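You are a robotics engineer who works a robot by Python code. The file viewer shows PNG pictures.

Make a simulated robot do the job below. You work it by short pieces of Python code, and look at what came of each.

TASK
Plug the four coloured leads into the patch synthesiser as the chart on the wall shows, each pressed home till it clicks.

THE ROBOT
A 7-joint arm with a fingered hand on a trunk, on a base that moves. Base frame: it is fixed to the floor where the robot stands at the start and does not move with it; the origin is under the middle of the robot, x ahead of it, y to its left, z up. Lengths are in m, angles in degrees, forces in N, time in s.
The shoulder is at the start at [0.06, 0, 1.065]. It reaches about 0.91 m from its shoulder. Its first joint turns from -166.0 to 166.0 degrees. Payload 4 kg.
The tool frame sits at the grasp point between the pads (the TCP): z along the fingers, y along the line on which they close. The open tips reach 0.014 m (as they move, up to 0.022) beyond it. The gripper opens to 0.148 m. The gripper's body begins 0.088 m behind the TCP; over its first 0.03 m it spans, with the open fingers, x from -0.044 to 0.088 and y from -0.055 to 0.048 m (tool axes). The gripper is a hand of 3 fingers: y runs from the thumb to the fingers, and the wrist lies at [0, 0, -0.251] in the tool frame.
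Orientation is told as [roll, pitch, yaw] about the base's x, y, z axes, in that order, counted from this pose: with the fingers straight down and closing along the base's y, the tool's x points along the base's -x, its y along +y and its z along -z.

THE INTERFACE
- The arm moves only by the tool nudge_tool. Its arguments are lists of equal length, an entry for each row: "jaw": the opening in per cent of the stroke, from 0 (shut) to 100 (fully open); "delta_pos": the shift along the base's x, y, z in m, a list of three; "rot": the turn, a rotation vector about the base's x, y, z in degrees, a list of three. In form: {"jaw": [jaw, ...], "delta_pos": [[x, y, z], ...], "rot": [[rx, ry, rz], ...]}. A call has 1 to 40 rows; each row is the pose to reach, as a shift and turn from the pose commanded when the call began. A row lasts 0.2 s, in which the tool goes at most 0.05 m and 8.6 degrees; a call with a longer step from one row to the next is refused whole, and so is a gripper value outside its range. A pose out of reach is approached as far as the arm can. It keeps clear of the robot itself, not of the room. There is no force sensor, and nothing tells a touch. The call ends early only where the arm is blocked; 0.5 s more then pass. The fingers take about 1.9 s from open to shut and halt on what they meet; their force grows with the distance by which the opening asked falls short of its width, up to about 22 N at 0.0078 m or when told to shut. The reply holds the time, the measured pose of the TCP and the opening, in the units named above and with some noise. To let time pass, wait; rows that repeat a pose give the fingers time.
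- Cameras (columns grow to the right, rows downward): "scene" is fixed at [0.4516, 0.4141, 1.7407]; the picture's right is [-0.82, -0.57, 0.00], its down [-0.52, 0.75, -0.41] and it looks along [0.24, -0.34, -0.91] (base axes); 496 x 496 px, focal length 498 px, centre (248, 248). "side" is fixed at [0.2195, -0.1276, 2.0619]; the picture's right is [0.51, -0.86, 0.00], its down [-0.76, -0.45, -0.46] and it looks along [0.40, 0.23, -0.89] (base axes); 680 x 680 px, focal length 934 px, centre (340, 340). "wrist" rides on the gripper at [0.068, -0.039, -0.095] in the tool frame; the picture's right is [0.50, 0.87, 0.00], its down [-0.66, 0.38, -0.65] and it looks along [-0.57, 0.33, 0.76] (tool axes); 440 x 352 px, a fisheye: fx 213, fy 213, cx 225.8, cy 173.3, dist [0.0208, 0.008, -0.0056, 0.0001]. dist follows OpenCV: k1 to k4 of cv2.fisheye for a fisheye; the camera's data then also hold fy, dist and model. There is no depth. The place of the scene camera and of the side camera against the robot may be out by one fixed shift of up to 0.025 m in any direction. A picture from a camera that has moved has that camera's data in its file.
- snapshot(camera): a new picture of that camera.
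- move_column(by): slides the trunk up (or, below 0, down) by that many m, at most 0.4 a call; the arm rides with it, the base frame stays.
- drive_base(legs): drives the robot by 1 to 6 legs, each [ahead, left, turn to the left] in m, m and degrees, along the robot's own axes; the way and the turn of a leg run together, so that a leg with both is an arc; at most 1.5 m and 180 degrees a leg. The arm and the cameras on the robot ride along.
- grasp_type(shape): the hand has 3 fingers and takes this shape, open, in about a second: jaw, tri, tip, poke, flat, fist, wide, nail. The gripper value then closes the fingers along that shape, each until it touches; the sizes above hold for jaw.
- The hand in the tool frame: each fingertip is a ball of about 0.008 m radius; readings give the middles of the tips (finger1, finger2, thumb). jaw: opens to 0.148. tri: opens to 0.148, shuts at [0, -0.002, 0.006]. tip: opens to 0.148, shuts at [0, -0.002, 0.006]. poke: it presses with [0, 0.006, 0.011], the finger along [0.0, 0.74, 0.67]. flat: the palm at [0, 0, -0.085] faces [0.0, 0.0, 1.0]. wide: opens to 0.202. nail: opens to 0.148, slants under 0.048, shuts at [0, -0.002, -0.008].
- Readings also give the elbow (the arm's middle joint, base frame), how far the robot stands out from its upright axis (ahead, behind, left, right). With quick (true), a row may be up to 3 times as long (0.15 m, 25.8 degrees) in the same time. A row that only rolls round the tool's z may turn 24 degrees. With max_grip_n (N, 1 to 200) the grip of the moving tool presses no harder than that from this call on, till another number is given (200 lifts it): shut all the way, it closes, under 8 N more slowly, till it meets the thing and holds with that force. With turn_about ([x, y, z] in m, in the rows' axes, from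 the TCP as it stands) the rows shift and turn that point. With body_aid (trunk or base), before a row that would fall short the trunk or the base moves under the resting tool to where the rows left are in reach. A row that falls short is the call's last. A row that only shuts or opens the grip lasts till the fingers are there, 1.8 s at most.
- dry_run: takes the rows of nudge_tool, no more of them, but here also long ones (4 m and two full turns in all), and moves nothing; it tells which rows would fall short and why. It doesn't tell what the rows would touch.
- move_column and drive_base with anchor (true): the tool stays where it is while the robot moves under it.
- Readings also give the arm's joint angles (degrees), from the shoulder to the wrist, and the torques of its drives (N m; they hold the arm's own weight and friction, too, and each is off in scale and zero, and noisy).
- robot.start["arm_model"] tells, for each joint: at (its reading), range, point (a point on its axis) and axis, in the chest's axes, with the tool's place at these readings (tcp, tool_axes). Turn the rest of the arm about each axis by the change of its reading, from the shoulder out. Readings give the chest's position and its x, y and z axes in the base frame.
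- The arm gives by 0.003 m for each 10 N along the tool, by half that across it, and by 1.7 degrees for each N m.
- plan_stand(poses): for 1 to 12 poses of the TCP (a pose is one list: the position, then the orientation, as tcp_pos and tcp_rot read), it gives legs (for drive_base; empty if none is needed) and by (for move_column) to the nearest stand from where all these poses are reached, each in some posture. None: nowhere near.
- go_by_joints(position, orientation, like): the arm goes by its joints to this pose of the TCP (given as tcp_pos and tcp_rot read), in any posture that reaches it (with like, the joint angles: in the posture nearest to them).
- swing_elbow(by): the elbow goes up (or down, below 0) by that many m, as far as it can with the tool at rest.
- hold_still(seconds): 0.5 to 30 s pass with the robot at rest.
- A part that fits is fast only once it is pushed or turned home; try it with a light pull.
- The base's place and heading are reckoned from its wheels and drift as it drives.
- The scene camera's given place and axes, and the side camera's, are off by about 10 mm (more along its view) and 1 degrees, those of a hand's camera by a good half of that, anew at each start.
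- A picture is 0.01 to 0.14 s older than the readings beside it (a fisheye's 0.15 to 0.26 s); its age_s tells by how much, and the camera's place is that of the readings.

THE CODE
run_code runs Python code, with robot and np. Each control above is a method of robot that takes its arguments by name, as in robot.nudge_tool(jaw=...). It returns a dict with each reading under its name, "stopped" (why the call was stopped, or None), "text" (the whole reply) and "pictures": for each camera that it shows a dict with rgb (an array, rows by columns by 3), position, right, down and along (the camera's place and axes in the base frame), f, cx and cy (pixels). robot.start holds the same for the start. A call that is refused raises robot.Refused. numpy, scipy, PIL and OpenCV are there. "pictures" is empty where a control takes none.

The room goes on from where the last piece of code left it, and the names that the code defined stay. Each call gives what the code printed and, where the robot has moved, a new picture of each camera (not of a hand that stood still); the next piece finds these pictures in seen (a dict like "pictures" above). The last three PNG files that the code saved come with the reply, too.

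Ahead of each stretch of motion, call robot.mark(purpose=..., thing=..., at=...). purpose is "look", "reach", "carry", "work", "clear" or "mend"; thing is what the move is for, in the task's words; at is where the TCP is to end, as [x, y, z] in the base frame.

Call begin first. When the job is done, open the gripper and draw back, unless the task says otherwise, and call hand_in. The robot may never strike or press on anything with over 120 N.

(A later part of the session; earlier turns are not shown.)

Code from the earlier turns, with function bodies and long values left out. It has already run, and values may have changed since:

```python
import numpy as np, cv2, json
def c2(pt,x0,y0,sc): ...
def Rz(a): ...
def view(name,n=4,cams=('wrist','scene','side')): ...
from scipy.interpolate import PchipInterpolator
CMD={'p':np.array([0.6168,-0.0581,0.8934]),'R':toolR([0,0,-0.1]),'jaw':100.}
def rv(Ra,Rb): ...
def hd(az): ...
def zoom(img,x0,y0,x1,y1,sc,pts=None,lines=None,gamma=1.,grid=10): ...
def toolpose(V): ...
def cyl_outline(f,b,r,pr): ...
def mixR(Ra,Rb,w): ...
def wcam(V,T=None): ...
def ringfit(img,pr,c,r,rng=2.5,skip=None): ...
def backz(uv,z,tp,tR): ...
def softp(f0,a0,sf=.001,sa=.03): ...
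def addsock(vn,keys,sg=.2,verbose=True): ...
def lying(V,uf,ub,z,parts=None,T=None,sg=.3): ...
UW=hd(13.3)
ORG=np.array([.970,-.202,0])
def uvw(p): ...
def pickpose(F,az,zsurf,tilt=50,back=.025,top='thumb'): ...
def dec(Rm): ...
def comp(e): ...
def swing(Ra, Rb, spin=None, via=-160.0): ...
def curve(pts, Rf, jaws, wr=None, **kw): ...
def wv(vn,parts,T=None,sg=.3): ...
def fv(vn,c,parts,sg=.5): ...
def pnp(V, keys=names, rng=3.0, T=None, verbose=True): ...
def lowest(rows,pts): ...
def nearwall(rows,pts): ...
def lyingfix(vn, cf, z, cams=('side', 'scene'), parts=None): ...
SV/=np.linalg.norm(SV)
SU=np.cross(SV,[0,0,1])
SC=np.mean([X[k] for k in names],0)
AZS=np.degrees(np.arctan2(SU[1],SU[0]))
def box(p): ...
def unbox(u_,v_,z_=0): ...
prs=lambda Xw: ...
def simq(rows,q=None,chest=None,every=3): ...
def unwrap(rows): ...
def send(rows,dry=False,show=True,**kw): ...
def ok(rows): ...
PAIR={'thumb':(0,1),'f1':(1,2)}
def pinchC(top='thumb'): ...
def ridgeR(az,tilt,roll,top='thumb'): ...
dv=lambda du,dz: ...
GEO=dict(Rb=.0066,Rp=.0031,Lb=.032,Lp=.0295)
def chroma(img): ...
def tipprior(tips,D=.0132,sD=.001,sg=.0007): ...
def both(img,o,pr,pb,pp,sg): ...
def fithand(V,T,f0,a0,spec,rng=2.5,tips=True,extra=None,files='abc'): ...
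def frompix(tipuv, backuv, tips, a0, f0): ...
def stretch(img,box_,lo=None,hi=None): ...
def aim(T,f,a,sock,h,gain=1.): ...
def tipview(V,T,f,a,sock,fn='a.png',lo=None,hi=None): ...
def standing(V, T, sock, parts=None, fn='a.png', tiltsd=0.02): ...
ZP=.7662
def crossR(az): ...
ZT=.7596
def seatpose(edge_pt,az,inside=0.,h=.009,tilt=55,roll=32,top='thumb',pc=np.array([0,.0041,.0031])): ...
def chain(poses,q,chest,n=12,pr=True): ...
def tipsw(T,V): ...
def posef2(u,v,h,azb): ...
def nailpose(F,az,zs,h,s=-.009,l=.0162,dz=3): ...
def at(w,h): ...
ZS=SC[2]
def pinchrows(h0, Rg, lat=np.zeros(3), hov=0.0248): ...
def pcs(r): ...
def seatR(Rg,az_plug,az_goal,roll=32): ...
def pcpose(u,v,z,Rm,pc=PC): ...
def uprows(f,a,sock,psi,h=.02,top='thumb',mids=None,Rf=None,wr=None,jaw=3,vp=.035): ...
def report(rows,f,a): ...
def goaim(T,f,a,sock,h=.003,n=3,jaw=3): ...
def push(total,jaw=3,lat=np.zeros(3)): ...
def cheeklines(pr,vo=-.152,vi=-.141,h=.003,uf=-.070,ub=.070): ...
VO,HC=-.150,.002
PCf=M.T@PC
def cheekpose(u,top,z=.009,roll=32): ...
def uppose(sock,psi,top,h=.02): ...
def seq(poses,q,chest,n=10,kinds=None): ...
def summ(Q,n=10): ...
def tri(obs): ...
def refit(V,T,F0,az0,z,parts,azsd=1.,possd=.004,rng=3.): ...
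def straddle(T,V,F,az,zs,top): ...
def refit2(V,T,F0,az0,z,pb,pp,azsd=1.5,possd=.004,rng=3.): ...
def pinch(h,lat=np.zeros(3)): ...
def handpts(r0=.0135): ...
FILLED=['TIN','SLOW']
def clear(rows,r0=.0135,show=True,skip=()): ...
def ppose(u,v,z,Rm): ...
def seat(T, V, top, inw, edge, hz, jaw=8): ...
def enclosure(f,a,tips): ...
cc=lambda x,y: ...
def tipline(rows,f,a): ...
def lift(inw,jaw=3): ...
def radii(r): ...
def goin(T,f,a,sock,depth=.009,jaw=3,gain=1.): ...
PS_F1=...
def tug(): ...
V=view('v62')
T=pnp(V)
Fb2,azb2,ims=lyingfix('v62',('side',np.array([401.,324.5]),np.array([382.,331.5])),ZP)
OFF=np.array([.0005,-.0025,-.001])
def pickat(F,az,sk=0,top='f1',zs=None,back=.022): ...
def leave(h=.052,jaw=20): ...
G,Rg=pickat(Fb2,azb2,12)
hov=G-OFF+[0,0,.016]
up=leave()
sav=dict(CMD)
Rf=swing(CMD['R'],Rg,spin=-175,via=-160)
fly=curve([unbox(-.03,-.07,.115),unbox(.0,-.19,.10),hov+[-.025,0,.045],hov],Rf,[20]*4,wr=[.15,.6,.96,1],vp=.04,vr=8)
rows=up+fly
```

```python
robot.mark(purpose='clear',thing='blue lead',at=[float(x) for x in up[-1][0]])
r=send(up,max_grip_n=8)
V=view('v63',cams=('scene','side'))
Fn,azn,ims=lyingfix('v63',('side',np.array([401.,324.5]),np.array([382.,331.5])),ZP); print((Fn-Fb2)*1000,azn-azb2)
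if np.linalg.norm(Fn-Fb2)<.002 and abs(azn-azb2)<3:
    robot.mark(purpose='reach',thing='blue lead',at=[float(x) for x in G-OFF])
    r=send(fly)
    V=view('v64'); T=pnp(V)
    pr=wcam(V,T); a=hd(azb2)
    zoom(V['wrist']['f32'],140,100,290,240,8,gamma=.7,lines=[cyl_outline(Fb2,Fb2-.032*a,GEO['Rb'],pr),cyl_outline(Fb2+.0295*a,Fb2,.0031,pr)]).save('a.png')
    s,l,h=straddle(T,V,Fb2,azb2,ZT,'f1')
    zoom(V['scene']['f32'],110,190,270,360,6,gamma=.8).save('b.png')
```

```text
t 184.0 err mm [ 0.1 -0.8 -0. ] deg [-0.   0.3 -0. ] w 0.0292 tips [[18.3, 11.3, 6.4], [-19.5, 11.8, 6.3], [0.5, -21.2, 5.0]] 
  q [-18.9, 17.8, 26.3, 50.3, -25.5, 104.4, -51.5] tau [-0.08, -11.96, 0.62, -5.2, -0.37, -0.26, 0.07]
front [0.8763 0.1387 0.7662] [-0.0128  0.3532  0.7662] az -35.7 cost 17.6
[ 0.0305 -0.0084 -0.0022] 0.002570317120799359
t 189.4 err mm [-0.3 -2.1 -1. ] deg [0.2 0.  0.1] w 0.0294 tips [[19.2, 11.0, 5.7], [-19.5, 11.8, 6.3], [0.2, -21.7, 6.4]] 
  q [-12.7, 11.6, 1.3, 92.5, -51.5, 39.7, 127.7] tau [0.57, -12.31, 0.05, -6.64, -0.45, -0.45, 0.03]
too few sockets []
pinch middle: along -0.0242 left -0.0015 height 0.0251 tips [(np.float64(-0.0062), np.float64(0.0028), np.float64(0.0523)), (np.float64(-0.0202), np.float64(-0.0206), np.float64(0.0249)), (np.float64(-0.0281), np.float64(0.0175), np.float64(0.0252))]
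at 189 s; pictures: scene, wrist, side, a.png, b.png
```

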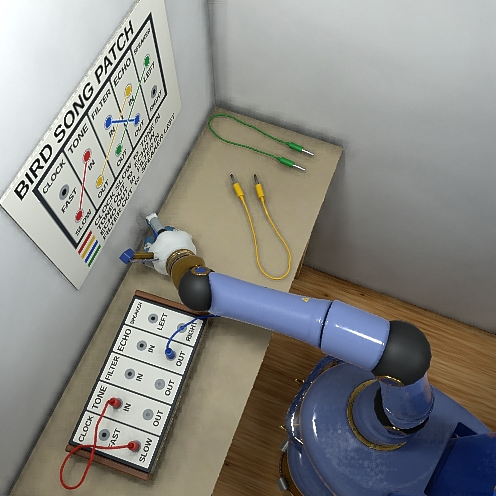

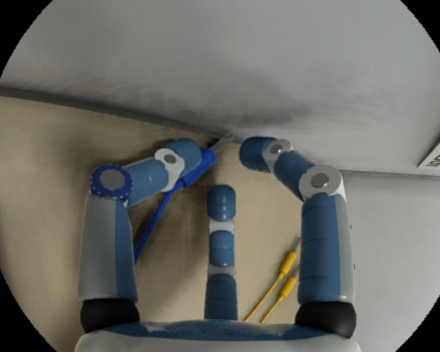

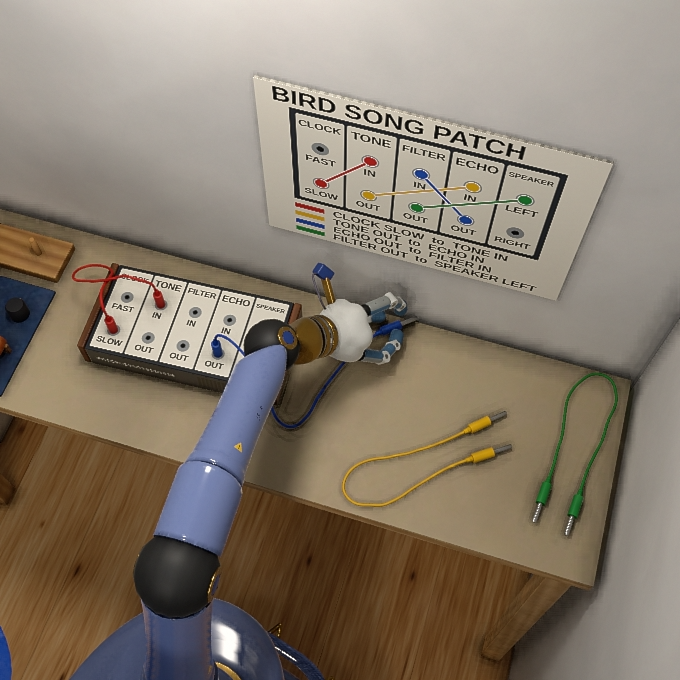

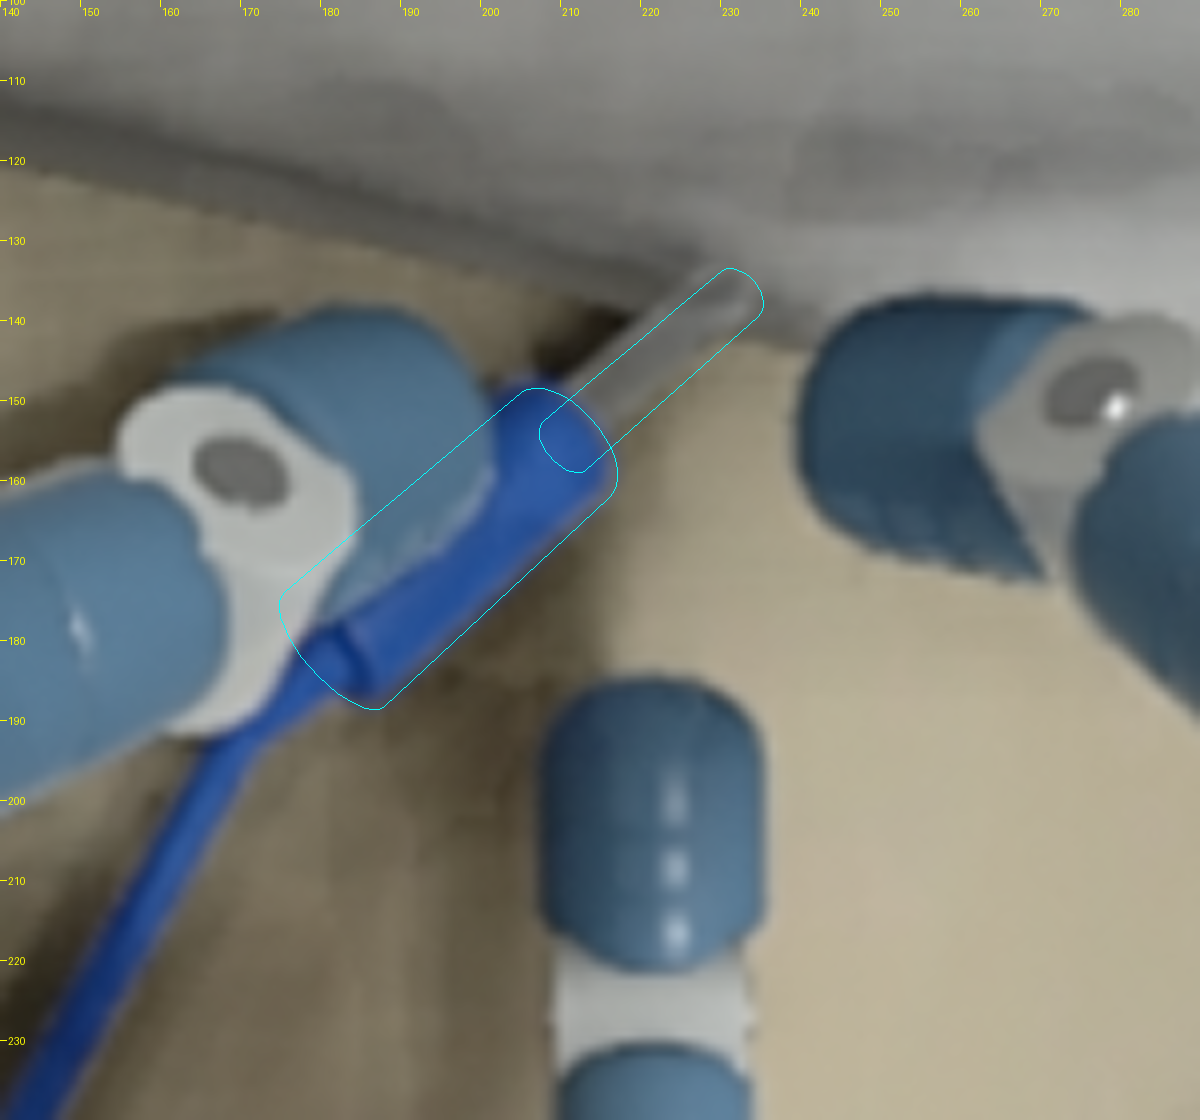

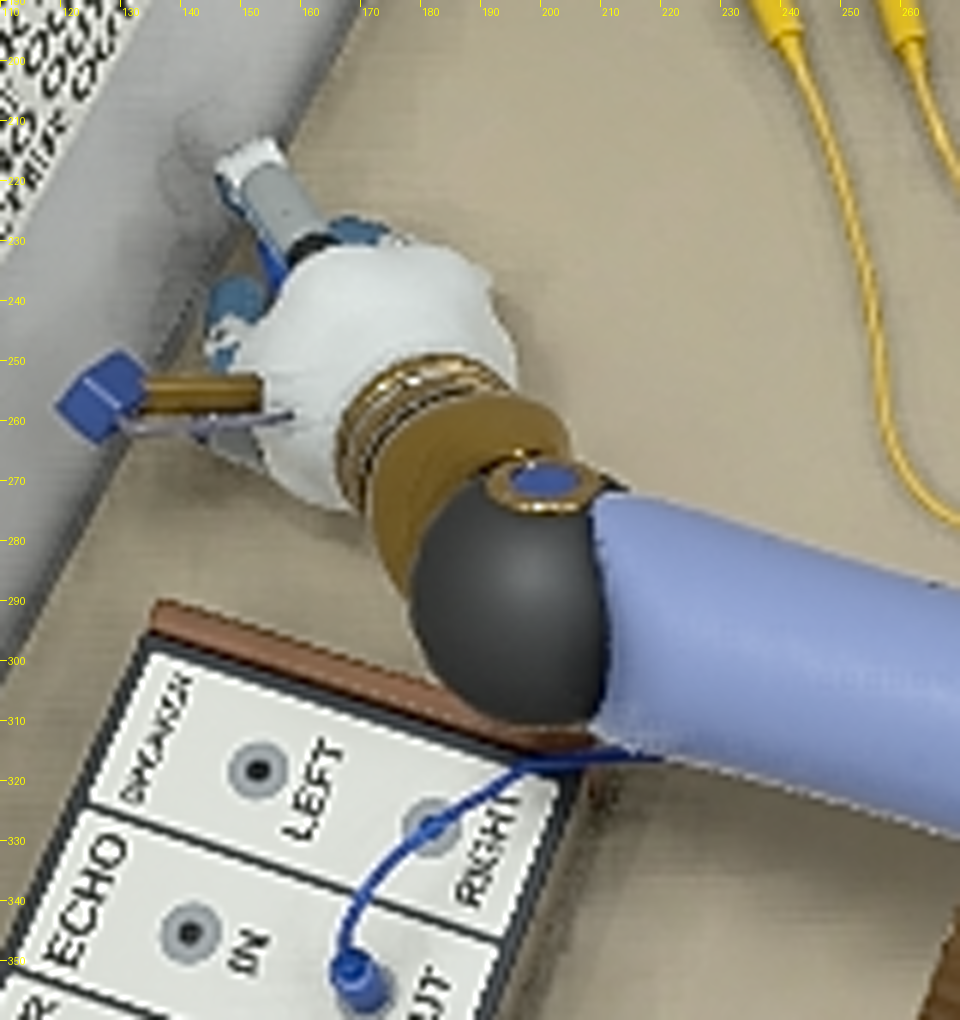

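```python
PB2=[('side','Rb',1,-.031,-.003,8),('side','Rb',-1,-.004,-.001,2),('front',[-60,-45,-30,-15,0,15,30,45,60]),('back',[110,120])]
def tryparts(V,T,F,az,z,parts):
    # choose the sense of the visible back corner
    return refit2(V,T,F,az,z,parts,None)
F_,az_,im=refit2(V,T,Fb2+.001*hd(azb2+90),azb2,ZP,PB2[:3],None); im.save('c.png')
s,l,h=straddle(T,V,F_,az_,F_[2]-.0066,'f1')
```

```text
refit -0.0002 -0.0004 dz -0.0 daz 0.1 cost 9.9
pinch middle: along -0.0240 left -0.0021 height 0.0251 tips [(np.float64(-0.006), np.float64(0.0023), np.float64(0.0524)), (np.float64(-0.0201), np.float64(-0.0211), np.float64(0.025)), (np.float64(-0.0279), np.float64(0.017), np.float64(0.0252))]
at 189 s; pictures: c.png
```

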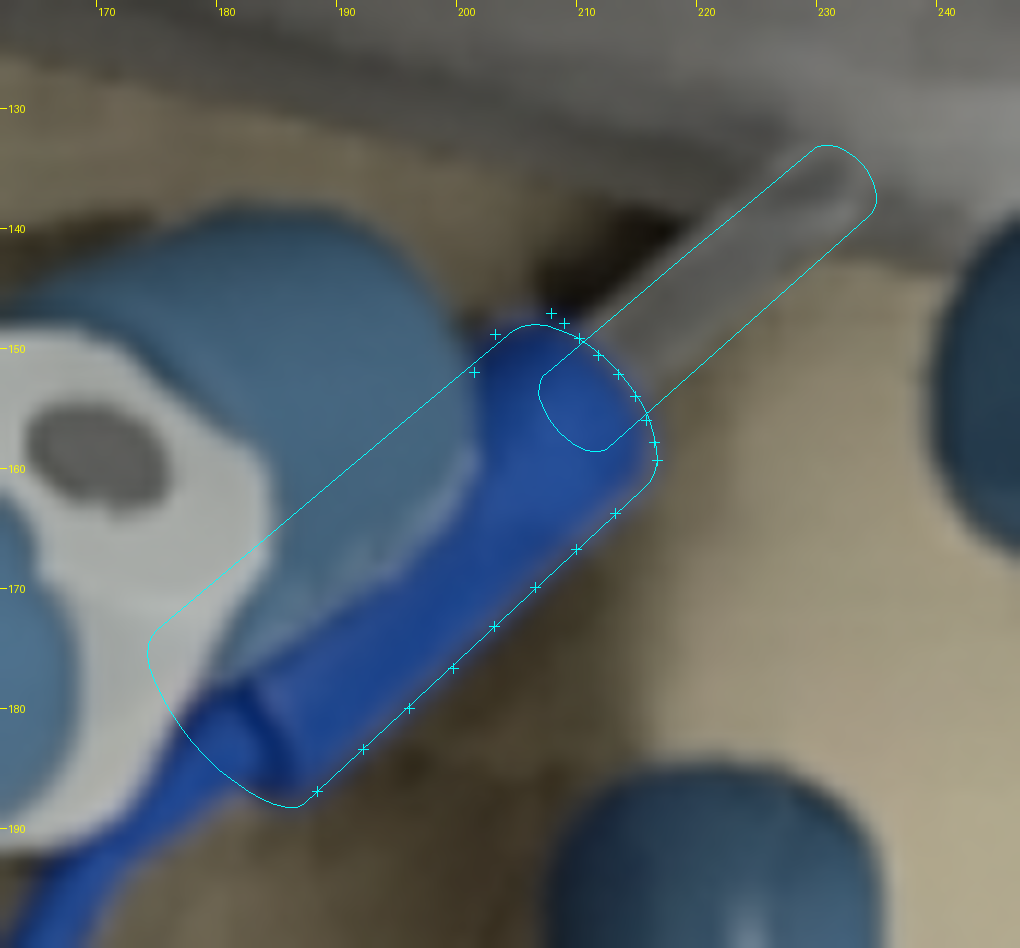

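```python
def pinch(h,lat=np.zeros(3)):
    b=CMD['p']+lat+[0,0,.0243-h]; Rg=CMD['R']
    rows=[(b-[0,0,d],Rg,j) for d,j in ([(.005,20)] if h>.02 else [])+[(.013,20),(.0184,20),(.0204,16),(.0219,12),(.0224,8),(.0224,8)]]
    return send(rows,max_grip_n=8)
r=pinch(h,.0017*hd(az_+90))
V=view('v65'); T=toolpose(V)
pr=wcam(V,T); a=hd(az_)
zoom(V['wrist']['f32'],160,100,290,240,8,gamma=.7,lines=[cyl_outline(F_,F_-.032*a,GEO['Rb'],pr),cyl_outline(F_+.0295*a,F_,.0031,pr)]).save('a.png')
s,l,h=straddle(T,V,F_,az_,ZT,'f1')
zoom(V['side']['f32'],340,280,440,380,10,gamma=.8).save('b.png')
```

```text
t 191.2 err mm [0.1 0.5 1.8] deg [ 0.4 -0.1  0.2] w 0.0213 tips [[6.2, 3.9, 1.3], [-12.2, 9.1, 4.6], [0.0, -14.5, 3.4]] 
  q [-13.8, 12.4, 0.4, 95.2, -54.9, 37.6, 132.4] tau [1.07, -8.36, -0.95, -4.32, -0.08, 0.38, -0.01]
pinch middle: along -0.0253 left 0.0019 height 0.0087 tips [(np.float64(-0.0197), np.float64(0.0035), np.float64(0.0217)), (np.float64(-0.0217), np.float64(-0.0109), np.float64(0.0088)), (np.float64(-0.0289), np.float64(0.0147), np.float64(0.0086))]
at 191 s; pictures: scene, wrist, side, a.png, b.png
```

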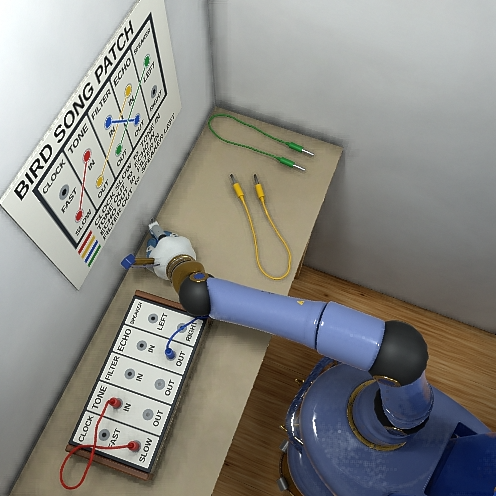

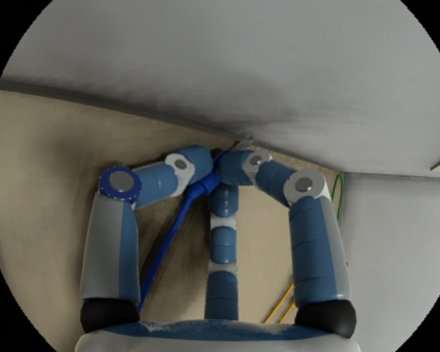

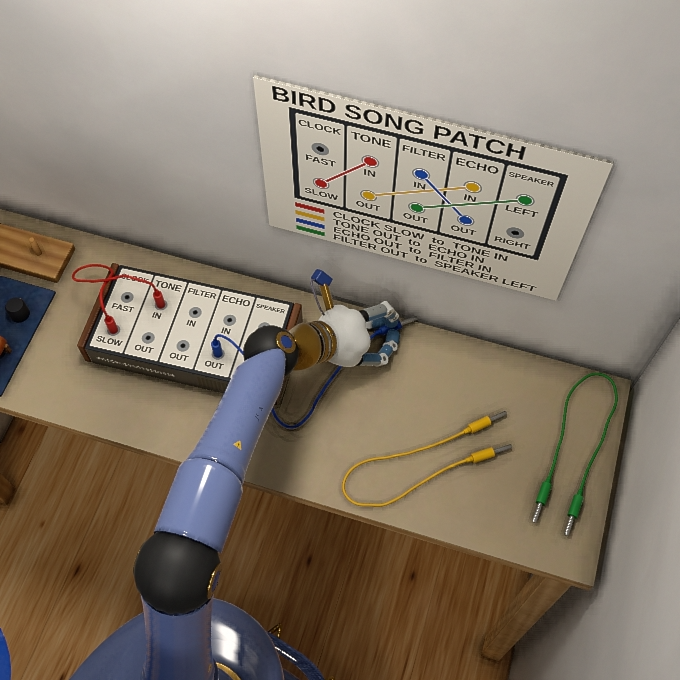

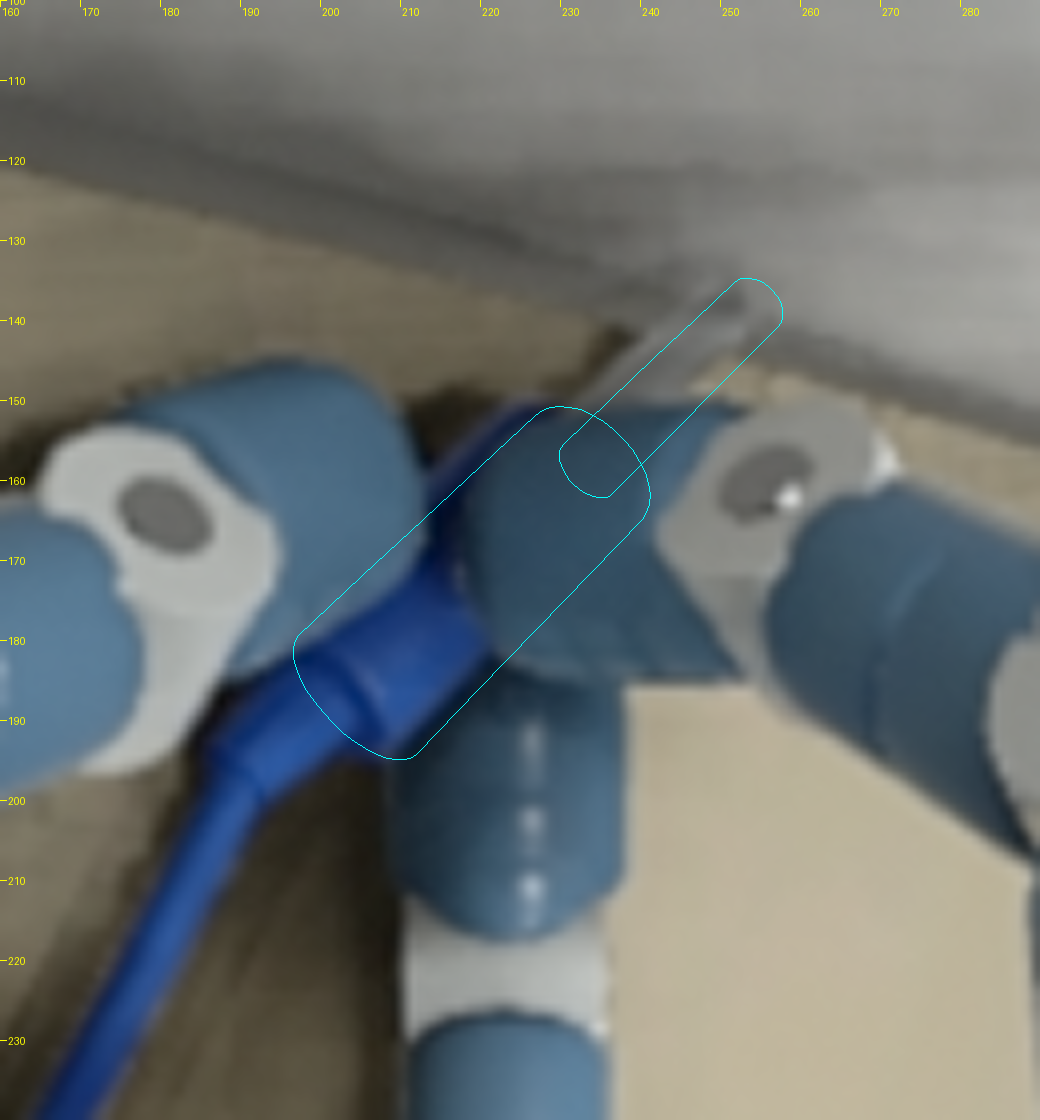

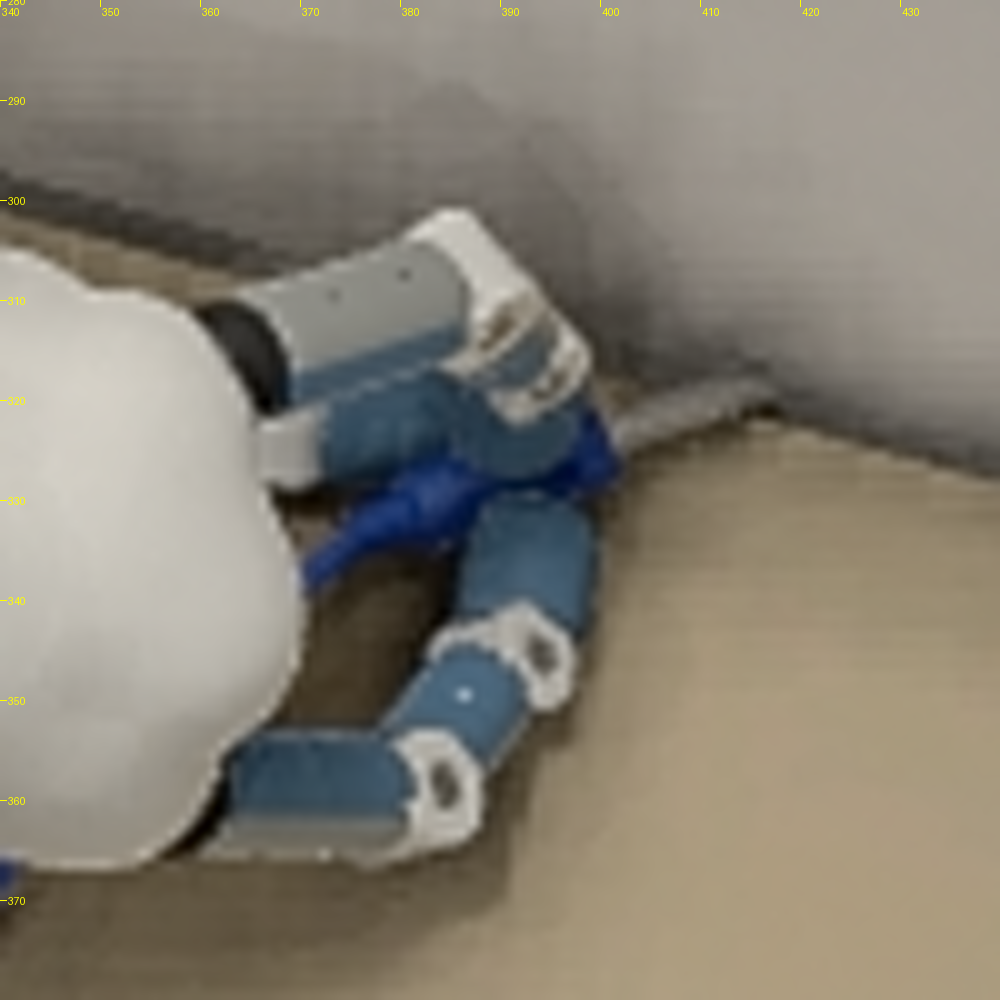

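```python
OFF=np.array([.0008,-.004,0.])
def tocheek(az_plug,u_,mids,wr,vp=.022,vr=6.5,roll=32):
    R0=CMD['R']; Rs=seatR(R0,az_plug,AZS,roll); b0=box(CMD['p']+OFF+R0@PCf)
    Pw=np.array([b0,b0+[0,0,.006]]+[m(b0) if callable(m) else m for m in mids]+[[u_,-.170,.024],[u_,-.157,.022],[u_,VO-.0025,HC+.014]]); W=np.r_[0,0,wr,.93,1,1]
    ang=np.linalg.norm(rv(Rs,R0)); d=np.r_[0,np.cumsum(np.maximum(np.linalg.norm(np.diff(Pw,axis=0),axis=1)/np.r_[.008,[vp]*(len(Pw)-4),.016,.01],np.abs(np.diff(W))*ang/vr))]
    n=int(np.ceil(d[-1]))+1; fp=PchipInterpolator(d,Pw); fw=PchipInterpolator(d,W)
    xs=np.linspace(0,d[-1],n+1)[1:]; out=[]
    for x in xs:
        Rm=mixR(R0,Rs,float(fw(x))); out.append((pcpose(*fp(x),Rm,PCf),Rm,8))
    return out
rows=tocheek(az_,.045,[lambda b:b+[-.012,.006,.024],[.058,-.225,.012]],[.14,.58])
print(len(rows)); clear(rows); simq(rows); 
if ok(rows):
    robot.mark(purpose='carry',thing='blue lead',at=[float(x) for x in rows[-1][0]])
    r=send(rows)
    V=view('v66'); T=pnp(V); tw=tipsw(T,V); print([box(t).round(4) for t in tw], T[0]-CMD['p'])
    zoom(V['wrist']['f32'],140,80,310,240,7,gamma=.7,lines=cheeklines(wcam(V,T),VO,-.140,HC,-.068,.078)[:2]).save('a.png')
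    zoom(V['scene']['f32'],110,240,270,370,7,gamma=.8).save('b.png')
```

```text
13
1:table/f21 4 | 2:table/f21 15 | 3:table/f21 23 | 4:table/f21 30 | 5:table/f21 35 | 6:synth/th2 36 | 7:synth/th2 32 | 8:synth/th1 30 | 9:synth/th1 24 | 10:synth/th1 21 | 11:synth/th0 20 | 12:synth/f20 13 | 13:synth/f20 5
1 [-14.  12.   1.  94. -54.  38. 131.] 0.0
4 [ -3.   3.   3. 101. -19.  24.  94.] 0.0
7 [ -1.  -2.  -1. 104.  34.  26.  41.] 0.0
10 [ -1.  -2.  -6. 106.  63.  40.  12.] 0.0
13 [ -0.   0.  -6. 108.  74.  48.   1.] 0.0
every row is in reach
t 194.3 err mm [ 2.9 -2.7 -0.7] deg [-0.1 -0.2  0.2] w 0.016 tips [[6.4, 4.3, 3.3], [-10.9, 8.2, 5.2], [0.3, -13.8, 4.9]] 
  q [3.5, 0.5, -2.4, 107.4, 74.3, 48.7, 0.3] tau [0.01, -7.15, 0.38, -4.84, 0.14, 0.37, 0.02]
pnp ['TIN', 'FIN', 'EIN', 'LEFT', 'FOUT', 'EOUT', 'RIGHT'] shift mm [-0.2 -2.4 -0.1] deg [0.05 0.23 0.02] cost 3.2
[array([ 0.0528, -0.1585,  0.0236]), array([ 0.0495, -0.1633,  0.0067]), array([ 0.0434, -0.1425,  0.0186])] [ 0.0022 -0.0054 -0.001 ]
at 194 s; pictures: scene, wrist, side, a.png, b.png
```

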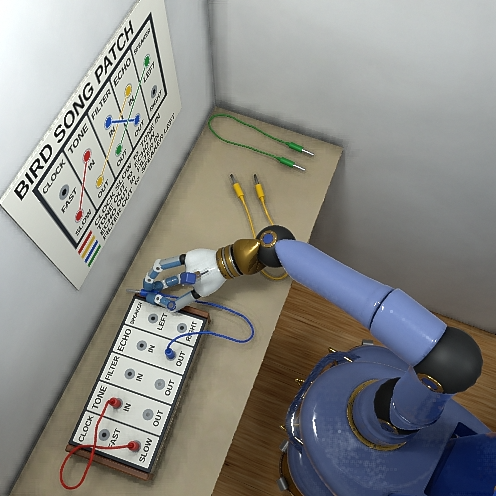

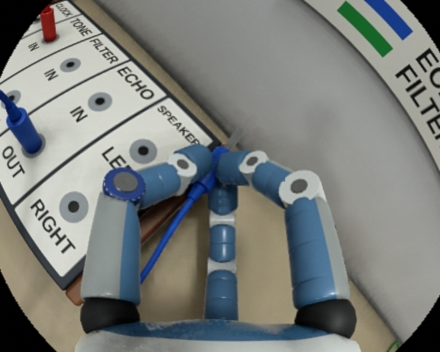

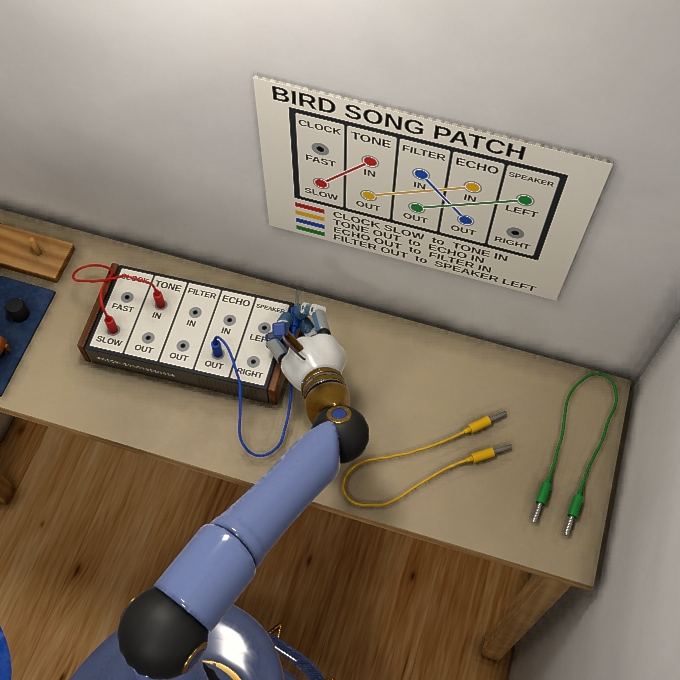

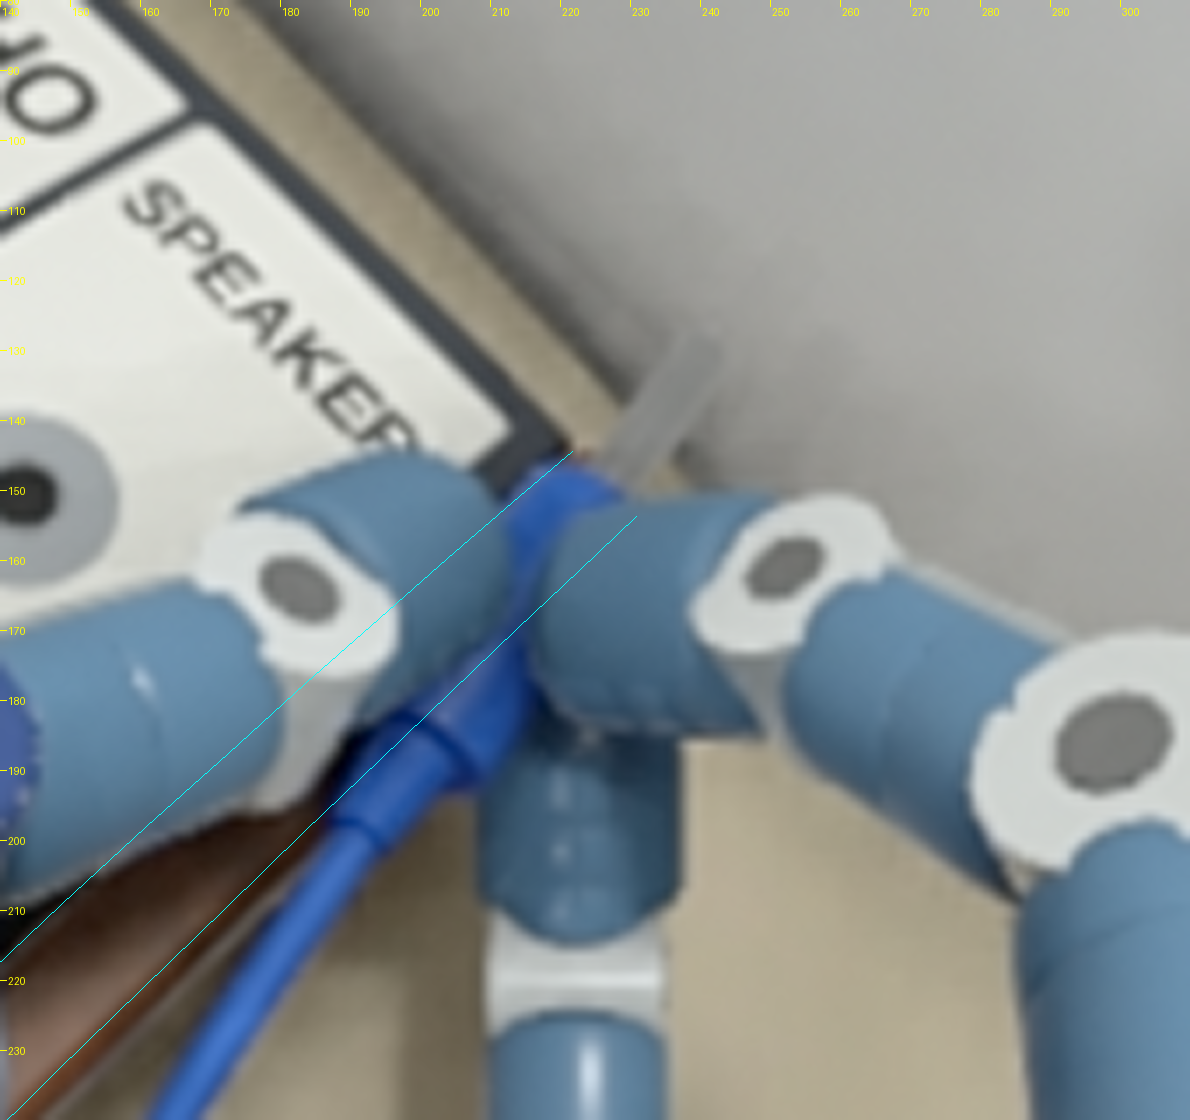

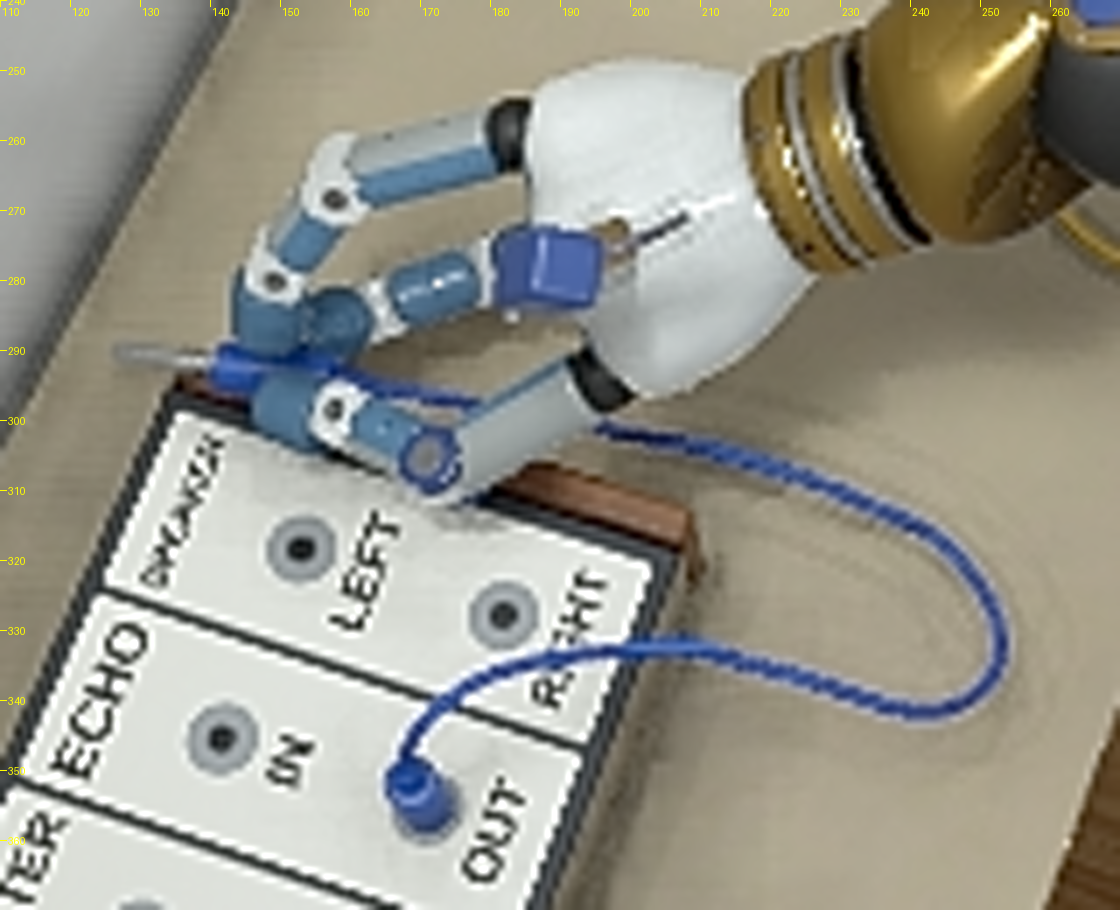

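```python
def seat(T,V,top,inw,edge,hz,jaw=8,yaw=0.):
    tw=tipsw(T,V); i,j=PAIR[top]; m=(tw[i]+tw[j])/2; x=(m-SC)@inw-edge; z=m[2]-ZS-hz; R0=CMD['R']; mt=(m-T[0])@T[1]; m0=CMD['p']+R0@mt
    print('pinch middle now',round(x,4),round(z,4))
    def P_(xx,zz,w=1.):
        Rm=Rz(yaw*w)@R0; return (m0+(xx-x)*inw+[0,0,zz-z]-Rm@mt,Rm,jaw)
    send([P_(x+.8*(-.0005-x),z+.3*(.0095-z),.75),P_(-.0005,.0095)])
    return send([P_(.0003,.0068),P_(.0012,.004),P_(.002,.0014)],max_grip_n=4)
Tp=backz(c2((705,340),140,80,7),ZS+.011,*T); B=backz(c2((440,755),140,80,7),ZS+.011,*T); print(np.degrees(np.arctan2(*(Tp-B)[1::-1]))-AZS,np.linalg.norm(Tp-B))
r=seat(T,V,'f1',SV,VO,HC,yaw=-8)
V=view('v67'); T=pnp(V); tw=tipsw(T,V); print([box(t).round(4) for t in tw], T[0]-CMD['p'])
zoom(V['wrist']['f32'],140,80,310,240,7,gamma=.7,lines=cheeklines(wcam(V,T),VO,-.140,HC,-.068,.078)[:2]).save('a.png')
zoom(V['scene']['f32'],115,250,215,330,11,gamma=.8).save('b.png')
```

```text
12.013315703244725 0.05995657726084087
pinch middle now -0.0029 0.0107
t 195.0 err mm [ 0.7 -2.5 -0.3] deg [ 0.1 -0.5  0.3] w 0.0145 tips [[3.9, 1.6, 1.2], [-8.5, 8.4, 5.7], [0.5, -14.2, 4.1]] 
  q [1.7, -3.6, -0.3, 112.3, 76.1, 37.7, 3.2] tau [-0.94, -5.86, 1.05, -4.89, 0.08, 0.51, 0.1]
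t 196.1 err mm [-0.3 -0.4  3.3] deg [ 0.1 -0.5 -0. ] w 0.0167 tips [[7.9, 3.9, 3.2], [-6.3, 9.7, 2.6], [0.4, -15.5, 5.3]] 
  q [1.3, -3.7, -0.1, 113.4, 77.6, 36.8, 1.8] tau [-1.28, -1.3, 1.45, -0.37, -1.09, 0.33, 0.03]
pnp ['TIN', 'FIN', 'EIN', 'LEFT', 'EOUT', 'RIGHT'] shift mm [-0.9 -3.1  0.6] deg [0.14 0.21 0.22] cost 6.8
[array([ 0.0506, -0.1529,  0.0197]), array([ 0.0465, -0.1596,  0.0065]), array([ 0.043 , -0.1345,  0.0134])] [ 0.0003 -0.0049  0.0029]
at 196 s; pictures: scene, wrist, side, a.png, b.png
```

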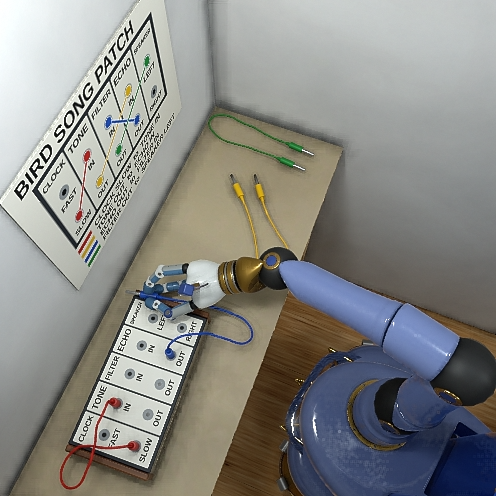

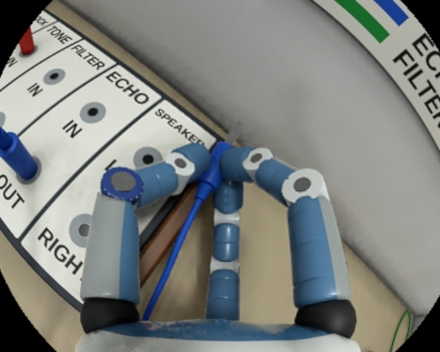

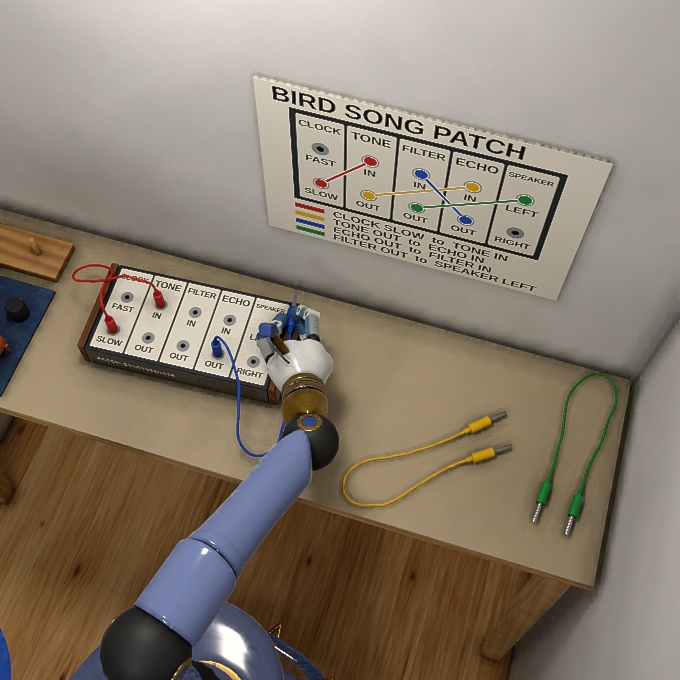

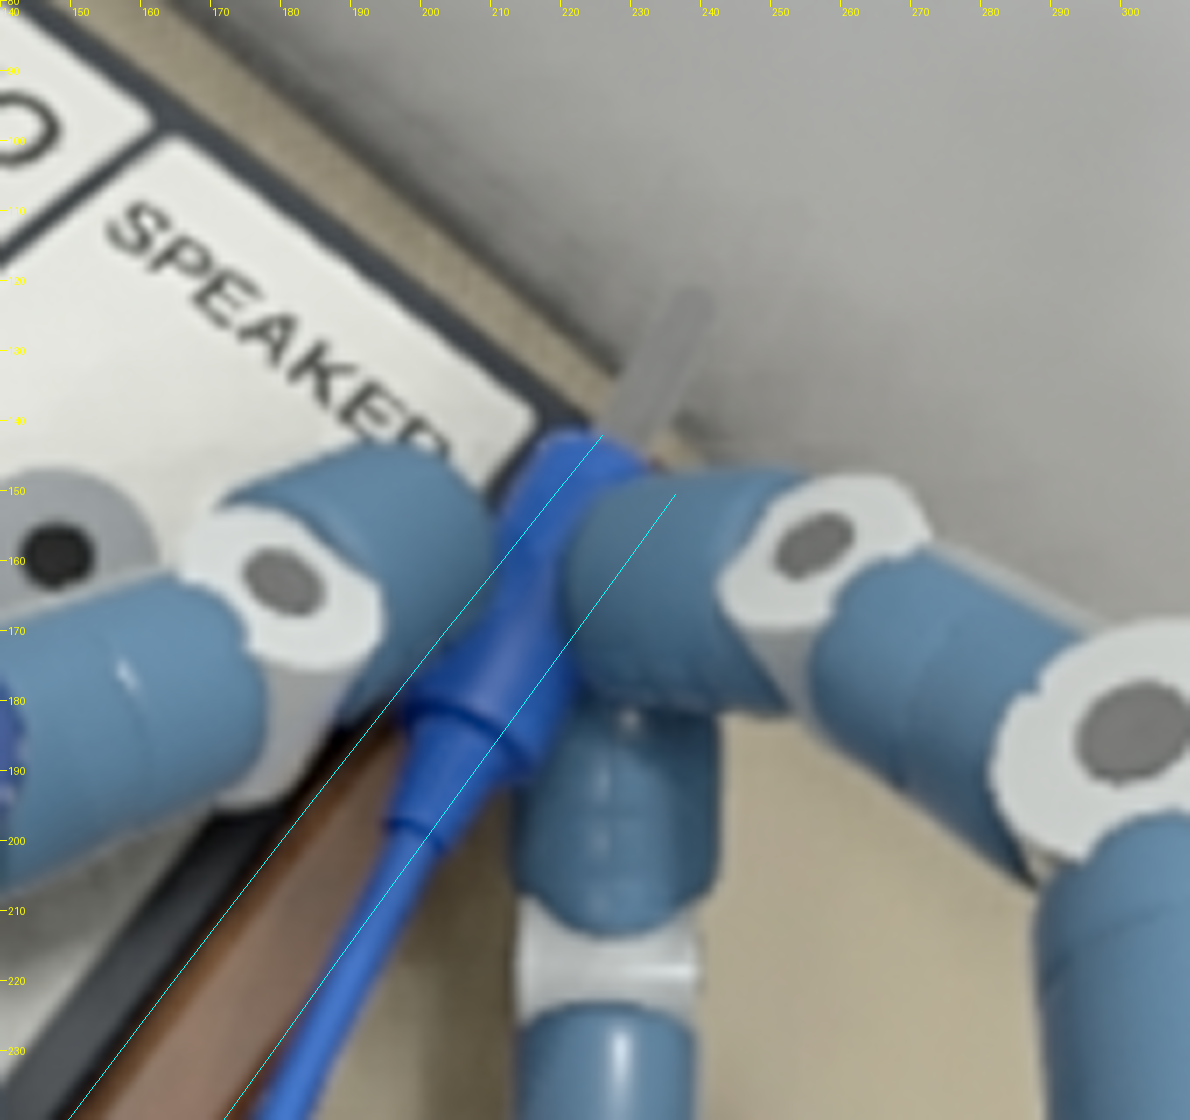

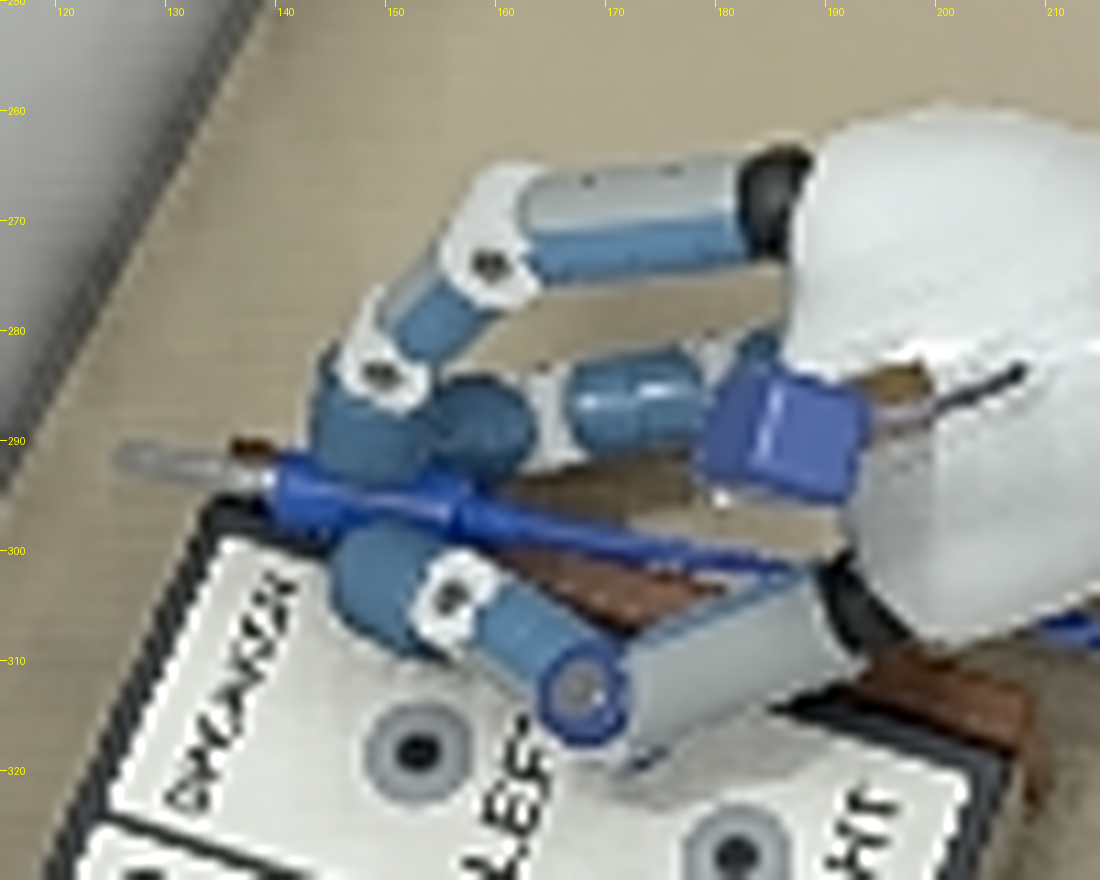

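```python
p0=CMD['p'].copy(); R_=CMD['R']
r=send([(p0-.002*SV+[0,0,.0005],R_,8),(p0-.0035*SV+[0,0,.0005],R_,8)])
V=view('v68'); T=pnp(V); tw=tipsw(T,V); print([box(t).round(4) for t in tw], T[0]-CMD['p'])
zoom(V['wrist']['f32'],140,80,310,240,7,gamma=.7,lines=cheeklines(wcam(V,T),VO,-.140,HC,-.068,.078)[:2]).save('a.png')
```

```text
t 196.8 err mm [-0.9  0.6  2.9] deg [ 0.2 -0.5  0.4] w 0.0175 tips [[7.9, 3.9, 3.2], [-6.6, 8.2, 3.3], [0.0, -17.2, 6.0]] 
  q [1.5, -3.6, -0.3, 113.3, 77.6, 37.2, 1.6] tau [1.2, -1.81, -0.82, -1.53, -1.02, -0.36, 0.0]
pnp ['TIN', 'FIN', 'EIN', 'LEFT', 'EOUT', 'RIGHT'] shift mm [-1.1 -2.7 -0.8] deg [0.09 0.03 0.01] cost 3.5
[array([ 0.0504, -0.1537,  0.0193]), array([ 0.0463, -0.1588,  0.0057]), array([ 0.0427, -0.1335,  0.0125])] [-0.0007 -0.0024  0.0021]
at 197 s; pictures: scene, wrist, side, a.png
```

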